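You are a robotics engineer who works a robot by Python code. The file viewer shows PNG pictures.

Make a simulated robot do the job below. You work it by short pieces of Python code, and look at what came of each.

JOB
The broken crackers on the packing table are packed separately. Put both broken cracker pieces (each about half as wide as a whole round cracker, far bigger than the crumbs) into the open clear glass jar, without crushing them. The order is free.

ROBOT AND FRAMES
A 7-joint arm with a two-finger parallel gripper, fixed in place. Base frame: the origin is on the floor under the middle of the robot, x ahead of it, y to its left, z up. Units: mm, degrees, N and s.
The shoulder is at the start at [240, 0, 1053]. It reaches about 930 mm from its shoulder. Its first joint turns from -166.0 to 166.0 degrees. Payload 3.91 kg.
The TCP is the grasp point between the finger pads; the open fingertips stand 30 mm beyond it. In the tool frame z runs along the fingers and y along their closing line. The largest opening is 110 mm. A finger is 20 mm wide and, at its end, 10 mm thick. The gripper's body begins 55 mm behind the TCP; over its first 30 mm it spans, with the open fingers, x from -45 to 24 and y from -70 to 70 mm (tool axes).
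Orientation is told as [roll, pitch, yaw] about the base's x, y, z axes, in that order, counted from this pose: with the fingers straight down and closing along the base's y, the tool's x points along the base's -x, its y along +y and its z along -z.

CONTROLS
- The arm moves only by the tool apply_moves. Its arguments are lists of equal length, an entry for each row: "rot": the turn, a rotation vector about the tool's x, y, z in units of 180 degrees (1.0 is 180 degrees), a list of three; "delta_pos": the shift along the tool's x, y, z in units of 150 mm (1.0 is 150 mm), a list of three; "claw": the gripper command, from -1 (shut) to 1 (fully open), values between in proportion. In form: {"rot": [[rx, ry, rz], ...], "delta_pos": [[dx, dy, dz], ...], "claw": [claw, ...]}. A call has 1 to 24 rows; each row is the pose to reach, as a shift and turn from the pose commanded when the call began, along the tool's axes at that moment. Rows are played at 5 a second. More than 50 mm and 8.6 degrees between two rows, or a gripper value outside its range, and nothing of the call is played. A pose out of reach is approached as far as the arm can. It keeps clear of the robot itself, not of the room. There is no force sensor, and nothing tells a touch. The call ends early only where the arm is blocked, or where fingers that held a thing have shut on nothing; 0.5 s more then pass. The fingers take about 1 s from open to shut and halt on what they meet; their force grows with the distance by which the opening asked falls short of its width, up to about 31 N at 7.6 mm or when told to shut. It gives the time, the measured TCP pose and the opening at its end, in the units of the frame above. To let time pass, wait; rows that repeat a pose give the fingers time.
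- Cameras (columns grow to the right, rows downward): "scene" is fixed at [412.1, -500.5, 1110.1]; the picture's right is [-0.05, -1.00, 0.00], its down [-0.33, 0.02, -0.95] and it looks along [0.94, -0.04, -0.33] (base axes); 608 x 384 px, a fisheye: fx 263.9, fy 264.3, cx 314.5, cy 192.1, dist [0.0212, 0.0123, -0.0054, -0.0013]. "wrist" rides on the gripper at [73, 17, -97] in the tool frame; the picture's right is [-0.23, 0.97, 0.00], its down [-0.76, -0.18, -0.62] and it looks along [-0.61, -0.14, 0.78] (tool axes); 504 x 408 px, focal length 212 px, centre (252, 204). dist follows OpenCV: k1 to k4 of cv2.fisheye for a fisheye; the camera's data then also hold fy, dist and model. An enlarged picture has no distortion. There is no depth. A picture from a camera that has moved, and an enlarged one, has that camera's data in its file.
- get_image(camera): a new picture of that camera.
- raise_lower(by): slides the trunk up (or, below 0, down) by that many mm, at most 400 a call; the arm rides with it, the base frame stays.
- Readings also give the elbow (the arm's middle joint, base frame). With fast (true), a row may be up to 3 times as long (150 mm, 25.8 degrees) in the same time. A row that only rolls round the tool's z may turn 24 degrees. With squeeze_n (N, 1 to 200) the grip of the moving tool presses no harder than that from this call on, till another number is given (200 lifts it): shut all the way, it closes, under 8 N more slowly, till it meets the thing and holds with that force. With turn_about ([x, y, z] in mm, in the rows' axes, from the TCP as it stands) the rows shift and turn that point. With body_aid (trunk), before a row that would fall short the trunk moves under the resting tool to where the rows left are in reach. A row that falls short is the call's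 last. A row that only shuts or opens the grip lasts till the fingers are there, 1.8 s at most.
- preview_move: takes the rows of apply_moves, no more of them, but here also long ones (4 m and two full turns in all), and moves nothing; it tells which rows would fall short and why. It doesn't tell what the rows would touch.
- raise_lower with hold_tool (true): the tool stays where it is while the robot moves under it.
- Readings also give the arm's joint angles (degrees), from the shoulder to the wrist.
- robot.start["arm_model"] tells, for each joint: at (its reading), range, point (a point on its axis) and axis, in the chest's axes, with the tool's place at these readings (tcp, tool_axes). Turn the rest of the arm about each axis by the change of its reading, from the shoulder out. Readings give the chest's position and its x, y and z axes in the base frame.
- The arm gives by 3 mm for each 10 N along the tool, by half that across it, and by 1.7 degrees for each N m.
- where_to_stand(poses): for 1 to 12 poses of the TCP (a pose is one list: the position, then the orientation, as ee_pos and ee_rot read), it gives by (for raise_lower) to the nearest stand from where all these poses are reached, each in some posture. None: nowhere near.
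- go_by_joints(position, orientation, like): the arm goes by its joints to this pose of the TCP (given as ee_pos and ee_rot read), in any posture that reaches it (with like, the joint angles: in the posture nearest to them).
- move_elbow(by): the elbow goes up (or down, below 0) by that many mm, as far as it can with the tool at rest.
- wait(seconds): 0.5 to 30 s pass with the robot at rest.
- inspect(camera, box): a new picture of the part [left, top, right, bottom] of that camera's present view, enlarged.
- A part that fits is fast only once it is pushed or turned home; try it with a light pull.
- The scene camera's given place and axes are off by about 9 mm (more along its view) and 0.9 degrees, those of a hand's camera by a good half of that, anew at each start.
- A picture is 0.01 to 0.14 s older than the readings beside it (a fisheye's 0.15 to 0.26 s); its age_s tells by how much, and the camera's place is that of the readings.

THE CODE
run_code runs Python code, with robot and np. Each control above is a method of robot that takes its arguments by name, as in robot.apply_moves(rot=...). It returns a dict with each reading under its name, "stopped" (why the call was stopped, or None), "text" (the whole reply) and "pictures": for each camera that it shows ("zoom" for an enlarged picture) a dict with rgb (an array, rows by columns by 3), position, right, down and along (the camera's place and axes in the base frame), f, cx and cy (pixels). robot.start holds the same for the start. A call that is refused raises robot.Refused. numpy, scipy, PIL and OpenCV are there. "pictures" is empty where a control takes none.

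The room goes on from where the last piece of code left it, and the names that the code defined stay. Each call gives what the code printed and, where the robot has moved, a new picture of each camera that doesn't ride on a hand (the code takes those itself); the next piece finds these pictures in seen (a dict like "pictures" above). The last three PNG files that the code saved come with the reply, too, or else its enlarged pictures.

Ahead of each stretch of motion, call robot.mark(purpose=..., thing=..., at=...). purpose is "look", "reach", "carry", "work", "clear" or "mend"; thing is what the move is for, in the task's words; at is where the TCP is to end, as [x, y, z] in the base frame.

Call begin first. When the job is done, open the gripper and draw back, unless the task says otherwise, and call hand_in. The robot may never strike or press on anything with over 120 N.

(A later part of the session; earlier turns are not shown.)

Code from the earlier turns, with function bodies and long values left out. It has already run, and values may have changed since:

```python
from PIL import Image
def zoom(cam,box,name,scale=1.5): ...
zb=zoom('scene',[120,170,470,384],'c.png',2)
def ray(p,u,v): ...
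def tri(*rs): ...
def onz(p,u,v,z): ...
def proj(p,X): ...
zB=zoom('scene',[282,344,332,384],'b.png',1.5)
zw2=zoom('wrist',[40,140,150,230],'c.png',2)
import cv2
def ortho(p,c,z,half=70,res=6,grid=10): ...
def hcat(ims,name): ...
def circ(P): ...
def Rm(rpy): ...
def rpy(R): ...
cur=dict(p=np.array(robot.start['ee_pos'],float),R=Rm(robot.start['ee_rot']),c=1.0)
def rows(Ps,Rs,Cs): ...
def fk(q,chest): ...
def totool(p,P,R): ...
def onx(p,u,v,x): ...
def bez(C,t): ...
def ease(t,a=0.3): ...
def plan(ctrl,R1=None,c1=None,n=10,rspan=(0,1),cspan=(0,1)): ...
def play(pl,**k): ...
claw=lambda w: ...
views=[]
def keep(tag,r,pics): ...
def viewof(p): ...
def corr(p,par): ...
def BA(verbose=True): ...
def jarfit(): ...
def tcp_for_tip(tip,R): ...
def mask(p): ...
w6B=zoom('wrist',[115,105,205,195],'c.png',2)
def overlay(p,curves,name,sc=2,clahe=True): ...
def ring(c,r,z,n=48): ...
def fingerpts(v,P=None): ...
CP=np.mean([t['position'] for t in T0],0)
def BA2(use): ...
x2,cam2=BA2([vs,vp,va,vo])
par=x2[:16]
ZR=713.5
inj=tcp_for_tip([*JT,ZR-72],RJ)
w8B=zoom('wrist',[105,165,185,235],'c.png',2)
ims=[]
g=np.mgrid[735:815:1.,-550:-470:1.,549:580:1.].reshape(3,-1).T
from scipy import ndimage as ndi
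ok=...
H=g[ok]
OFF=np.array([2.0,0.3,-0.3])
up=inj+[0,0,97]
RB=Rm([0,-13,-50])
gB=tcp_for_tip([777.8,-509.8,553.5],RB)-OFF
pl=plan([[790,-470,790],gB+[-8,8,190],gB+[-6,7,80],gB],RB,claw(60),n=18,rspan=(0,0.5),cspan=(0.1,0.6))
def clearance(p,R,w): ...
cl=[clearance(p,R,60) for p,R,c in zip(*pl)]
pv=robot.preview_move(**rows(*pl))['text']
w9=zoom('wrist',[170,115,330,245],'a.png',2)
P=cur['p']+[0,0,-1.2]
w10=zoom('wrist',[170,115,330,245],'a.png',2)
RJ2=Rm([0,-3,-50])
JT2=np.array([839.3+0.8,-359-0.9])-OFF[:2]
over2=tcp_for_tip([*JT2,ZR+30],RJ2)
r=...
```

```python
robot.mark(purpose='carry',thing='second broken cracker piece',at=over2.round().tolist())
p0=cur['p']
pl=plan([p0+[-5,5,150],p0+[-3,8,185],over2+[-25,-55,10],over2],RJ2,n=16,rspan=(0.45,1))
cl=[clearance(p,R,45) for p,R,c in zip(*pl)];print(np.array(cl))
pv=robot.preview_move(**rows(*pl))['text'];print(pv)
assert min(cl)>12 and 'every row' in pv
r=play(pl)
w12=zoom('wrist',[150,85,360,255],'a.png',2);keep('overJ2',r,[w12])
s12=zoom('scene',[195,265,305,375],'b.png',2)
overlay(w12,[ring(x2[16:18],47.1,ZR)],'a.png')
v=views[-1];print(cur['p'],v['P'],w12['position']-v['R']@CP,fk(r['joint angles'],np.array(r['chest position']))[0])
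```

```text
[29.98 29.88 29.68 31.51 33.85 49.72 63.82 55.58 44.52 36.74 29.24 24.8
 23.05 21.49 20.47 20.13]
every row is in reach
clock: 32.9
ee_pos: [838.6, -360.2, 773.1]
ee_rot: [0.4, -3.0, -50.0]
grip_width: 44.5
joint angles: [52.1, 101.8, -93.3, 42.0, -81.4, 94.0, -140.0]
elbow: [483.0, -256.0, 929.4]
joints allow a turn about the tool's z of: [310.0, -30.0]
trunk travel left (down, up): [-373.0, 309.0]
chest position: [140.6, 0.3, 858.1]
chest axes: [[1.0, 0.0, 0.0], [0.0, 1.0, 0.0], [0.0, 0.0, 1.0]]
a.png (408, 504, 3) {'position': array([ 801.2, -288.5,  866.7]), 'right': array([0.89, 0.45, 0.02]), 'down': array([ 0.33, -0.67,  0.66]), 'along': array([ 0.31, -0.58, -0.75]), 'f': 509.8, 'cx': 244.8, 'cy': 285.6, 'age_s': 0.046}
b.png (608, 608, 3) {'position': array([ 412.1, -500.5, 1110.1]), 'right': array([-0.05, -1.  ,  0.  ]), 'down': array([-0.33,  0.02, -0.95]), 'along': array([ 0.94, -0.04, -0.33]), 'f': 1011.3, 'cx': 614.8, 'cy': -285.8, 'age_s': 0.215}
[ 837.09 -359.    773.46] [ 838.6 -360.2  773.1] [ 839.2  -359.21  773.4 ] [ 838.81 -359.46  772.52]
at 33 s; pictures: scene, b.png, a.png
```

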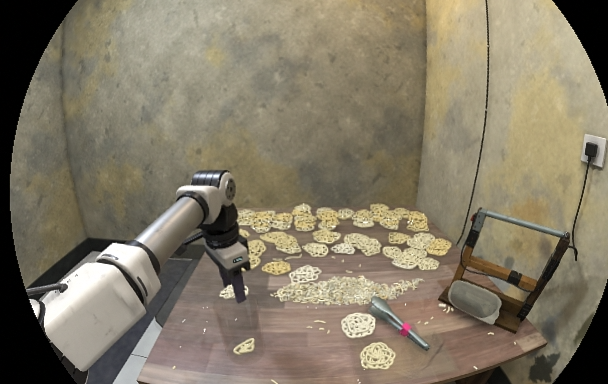

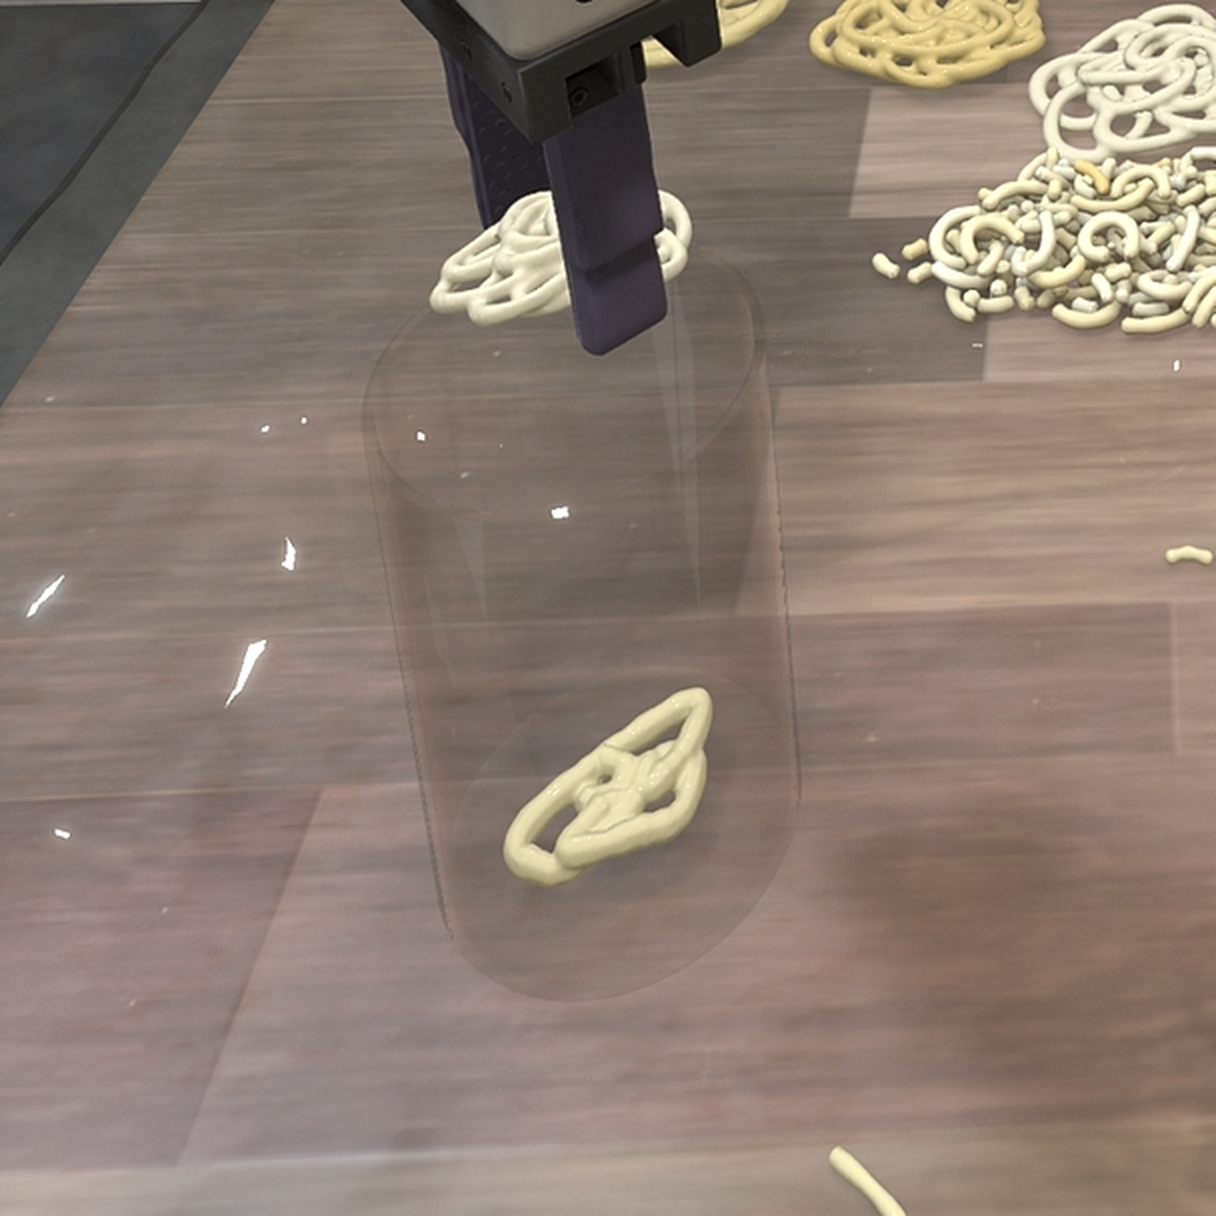

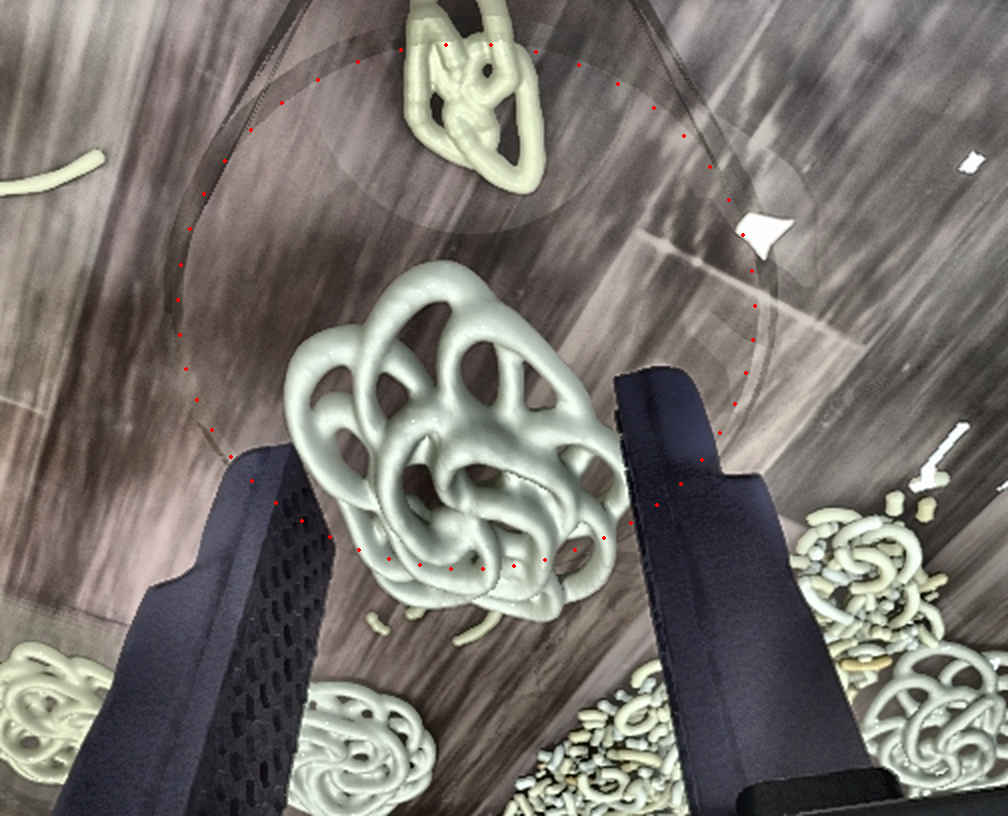

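```python
inj2=tcp_for_tip([*(JT2+[0,0.4]),ZR-72],RJ2)
robot.mark(purpose='carry',thing='second broken cracker piece',at=inj2.round().tolist())
r=play(plan([inj2],n=10))
assert r['stopped'] is None and np.linalg.norm(np.array(r['ee_pos'])-inj2-OFF)<3.5
robot.mark(purpose='clear',thing='second broken cracker piece',at=(inj2+[0,0,100]).round().tolist())
r=play(([cur['p']],[cur['R']],[claw(49.5)]))
r=play(plan([inj2+[0,0,100]],n=8))
w13=zoom('wrist',[140,40,370,230],'a.png',2)
s13=zoom('scene',[195,275,295,375],'b.png',2)
```

```text
clock: 35.1
ee_pos: [839.3, -358.9, 670.5]
ee_rot: [0.4, -3.0, -50.0]
grip_width: 44.5
joint angles: [54.2, 94.3, -96.3, 47.2, -84.5, 85.9, -137.3]
elbow: [478.1, -269.8, 884.8]
joints allow a turn about the tool's z of: [310.0, -30.0]
trunk travel left (down, up): [-373.0, 309.0]
chest position: [140.6, 0.3, 858.1]
chest axes: [[1.0, 0.0, -0.0001], [0.0, 1.0, 0.0], [0.0001, 0.0, 1.0]]
clock: 35.9
ee_pos: [839.3, -359.2, 670.7]
ee_rot: [0.1, -2.9, -50.0]
grip_width: 49.4
joint angles: [53.9, 94.3, -96.3, 46.6, -84.5, 86.2, -137.5]
elbow: [481.5, -270.6, 882.7]
joints allow a turn about the tool's z of: [310.0, -30.0]
trunk travel left (down, up): [-373.0, 309.0]
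chest position: [140.6, 0.3, 858.1]
chest axes: [[1.0, 0.0, 0.0], [0.0, 1.0, 0.0], [0.0, 0.0, 1.0]]
clock: 38.0
ee_pos: [837.0, -358.3, 772.2]
ee_rot: [0.1, -2.9, -50.0]
grip_width: 49.4
joint angles: [52.1, 101.7, -93.3, 42.2, -81.5, 94.2, -139.8]
elbow: [483.6, -255.4, 929.4]
joints allow a turn about the tool's z of: [310.0, -30.0]
trunk travel left (down, up): [-373.0, 309.0]
chest position: [140.6, 0.3, 858.1]
chest axes: [[1.0, 0.0, 0.0], [0.0, 1.0, -0.0001], [0.0, 0.0001, 1.0]]
a.png (408, 504, 3) {'position': array([ 801.5, -286.9,  864.2]), 'right': array([0.89, 0.45, 0.01]), 'down': array([ 0.33, -0.67,  0.66]), 'along': array([ 0.31, -0.59, -0.75]), 'f': 456.2, 'cx': 245.6, 'cy': 352.2, 'age_s': 0.016}
b.png (608, 608, 3) {'position': array([ 412.1, -500.5, 1110.1]), 'right': array([-0.05, -1.  ,  0.  ]), 'down': array([-0.33,  0.02, -0.95]), 'along': array([ 0.94, -0.04, -0.33]), 'f': 1086.5, 'cx': 659.6, 'cy': -352.3, 'age_s': 0.219}
at 38 s; pictures: scene, a.png, b.png
```

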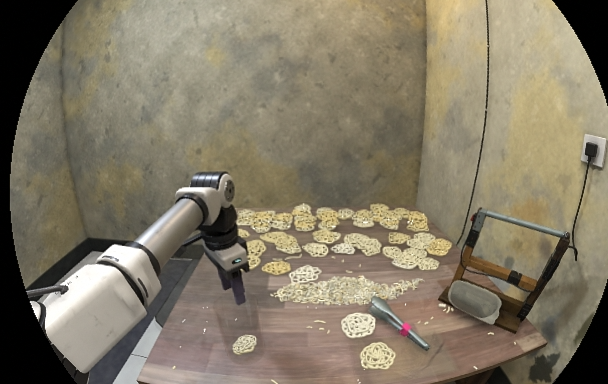

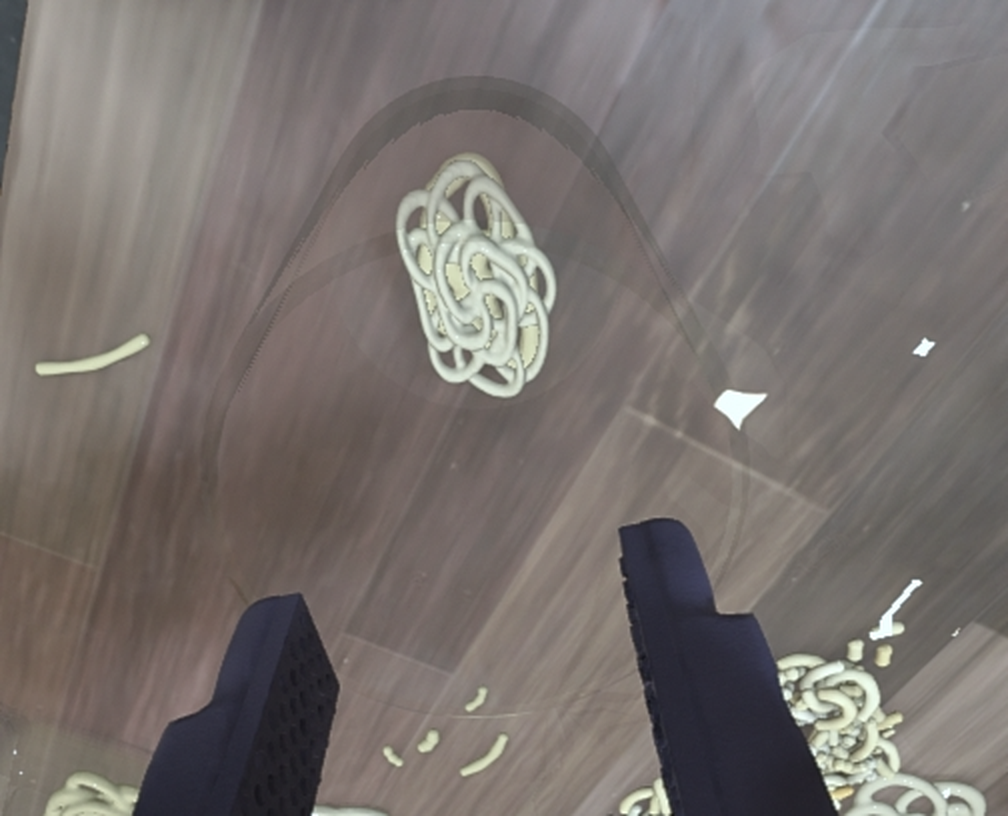

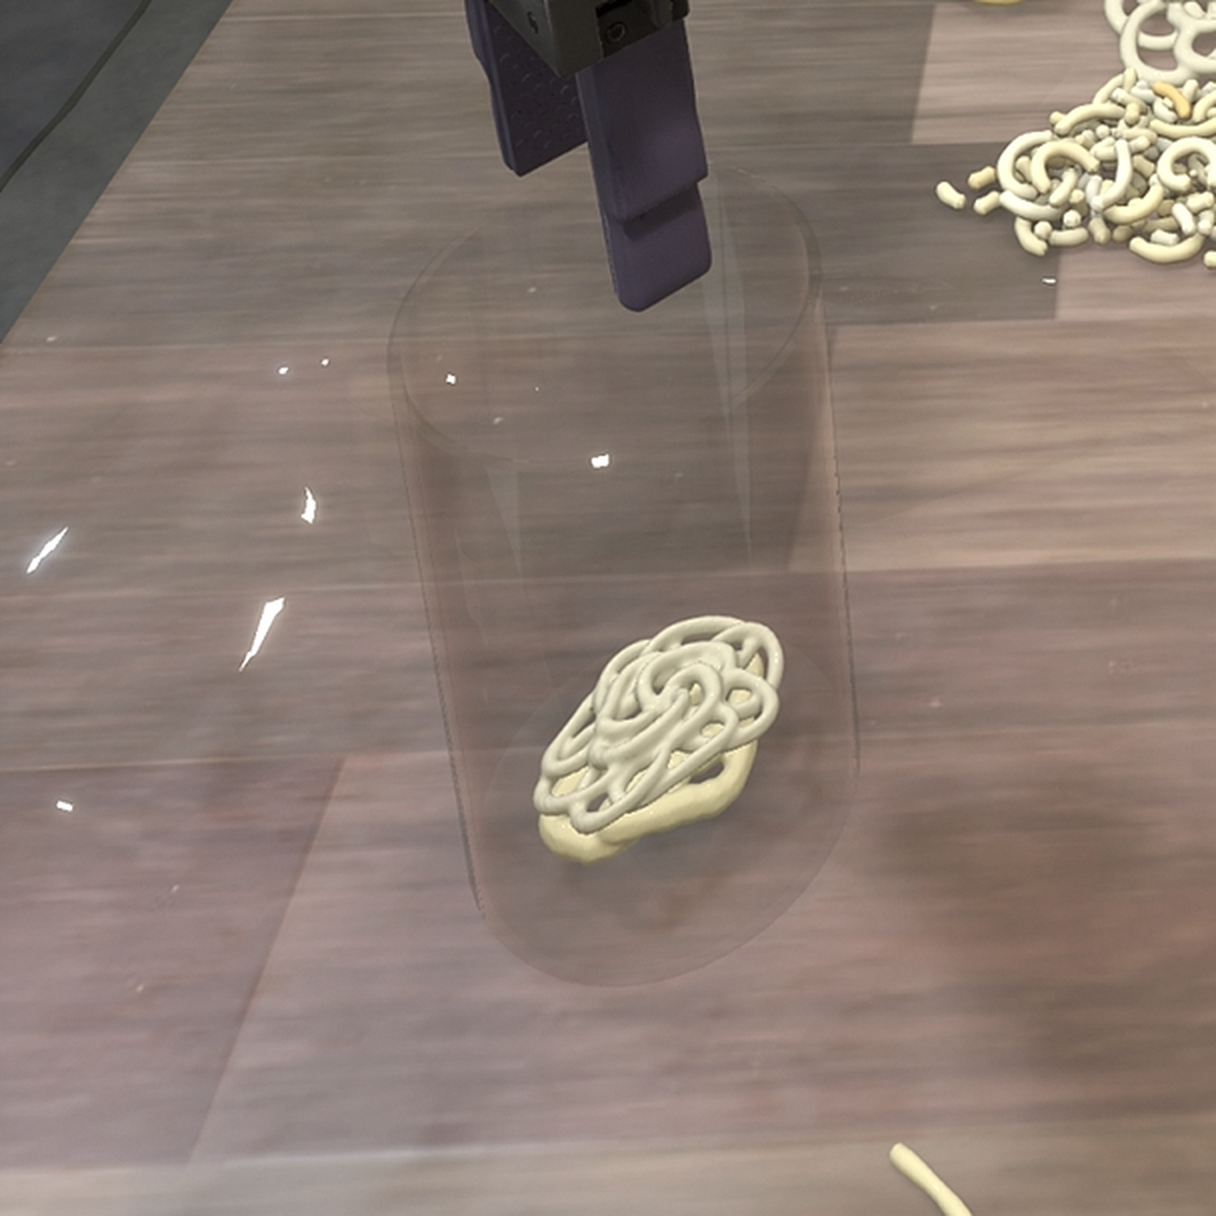

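```python
end=np.array([760.,-270,835])
robot.mark(purpose='clear',thing='glass jar',at=end.tolist())
pl=plan([cur['p']+[-15,15,40],end],c1=1.0,n=8)
pv=robot.preview_move(**rows(*pl))['text'];print(pv);assert 'every row' in pv
r=play(pl)
ze=robot.inspect(camera='scene',box=[120,170,470,384])['pictures']['zoom']
hcat([Image.fromarray(p['rgb']).crop((30,130,608,490)).resize((925,576),Image.LANCZOS) for p in (zb,ze)],'a.png')
s14=zoom('scene',[195,275,295,375],'b.png',1.5)
```

```text
every row is in reach
clock: 40.1
ee_pos: [761.3, -270.6, 834.9]
ee_rot: [-0.1, -3.1, -50.0]
grip_width: 107.8
joint angles: [68.0, 109.1, -85.8, 77.8, -74.8, 96.4, -118.6]
elbow: [399.2, -300.2, 977.6]
joints allow a turn about the tool's z of: [290.0, -50.0]
trunk travel left (down, up): [-373.0, 309.0]
chest position: [140.6, 0.3, 858.1]
chest axes: [[1.0, 0.0, 0.0], [0.0, 1.0, 0.0], [0.0, 0.0, 1.0]]
b.png (608, 608, 3) {'position': array([ 412.1, -500.5, 1110.1]), 'right': array([-0.05, -1.  ,  0.  ]), 'down': array([-0.33,  0.02, -0.95]), 'along': array([ 0.94, -0.04, -0.33]), 'f': 1086.5, 'cx': 659.6, 'cy': -352.3, 'age_s': 0.197}
at 40 s; pictures: scene, a.png, b.png
```

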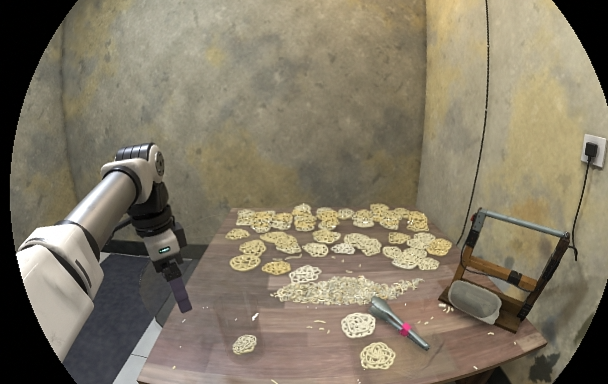

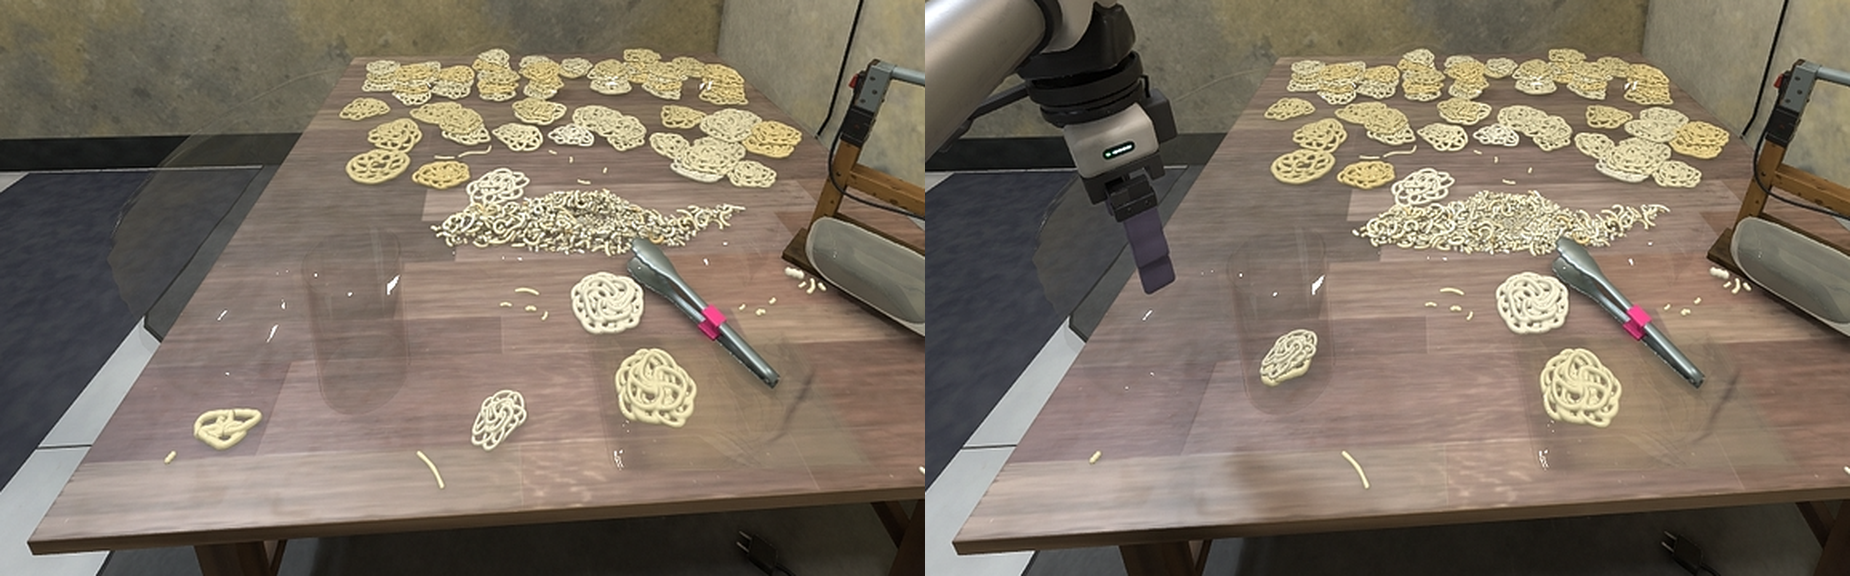

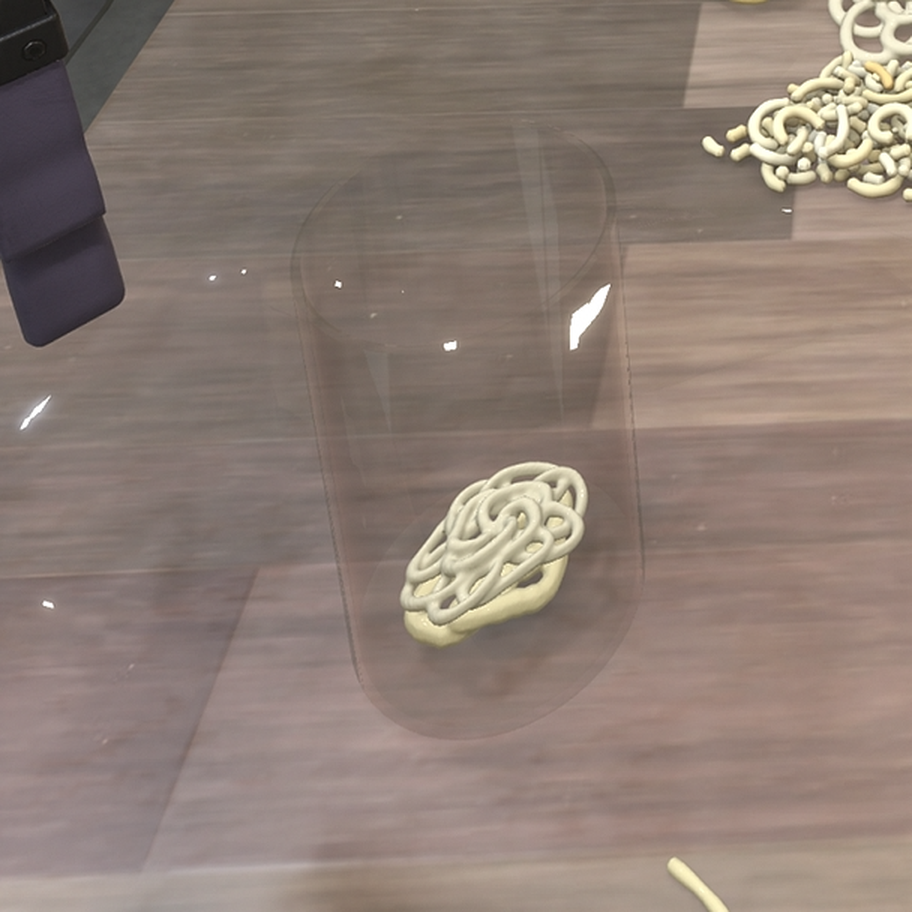

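Request:
hand_in()

```text
Handed in.
```

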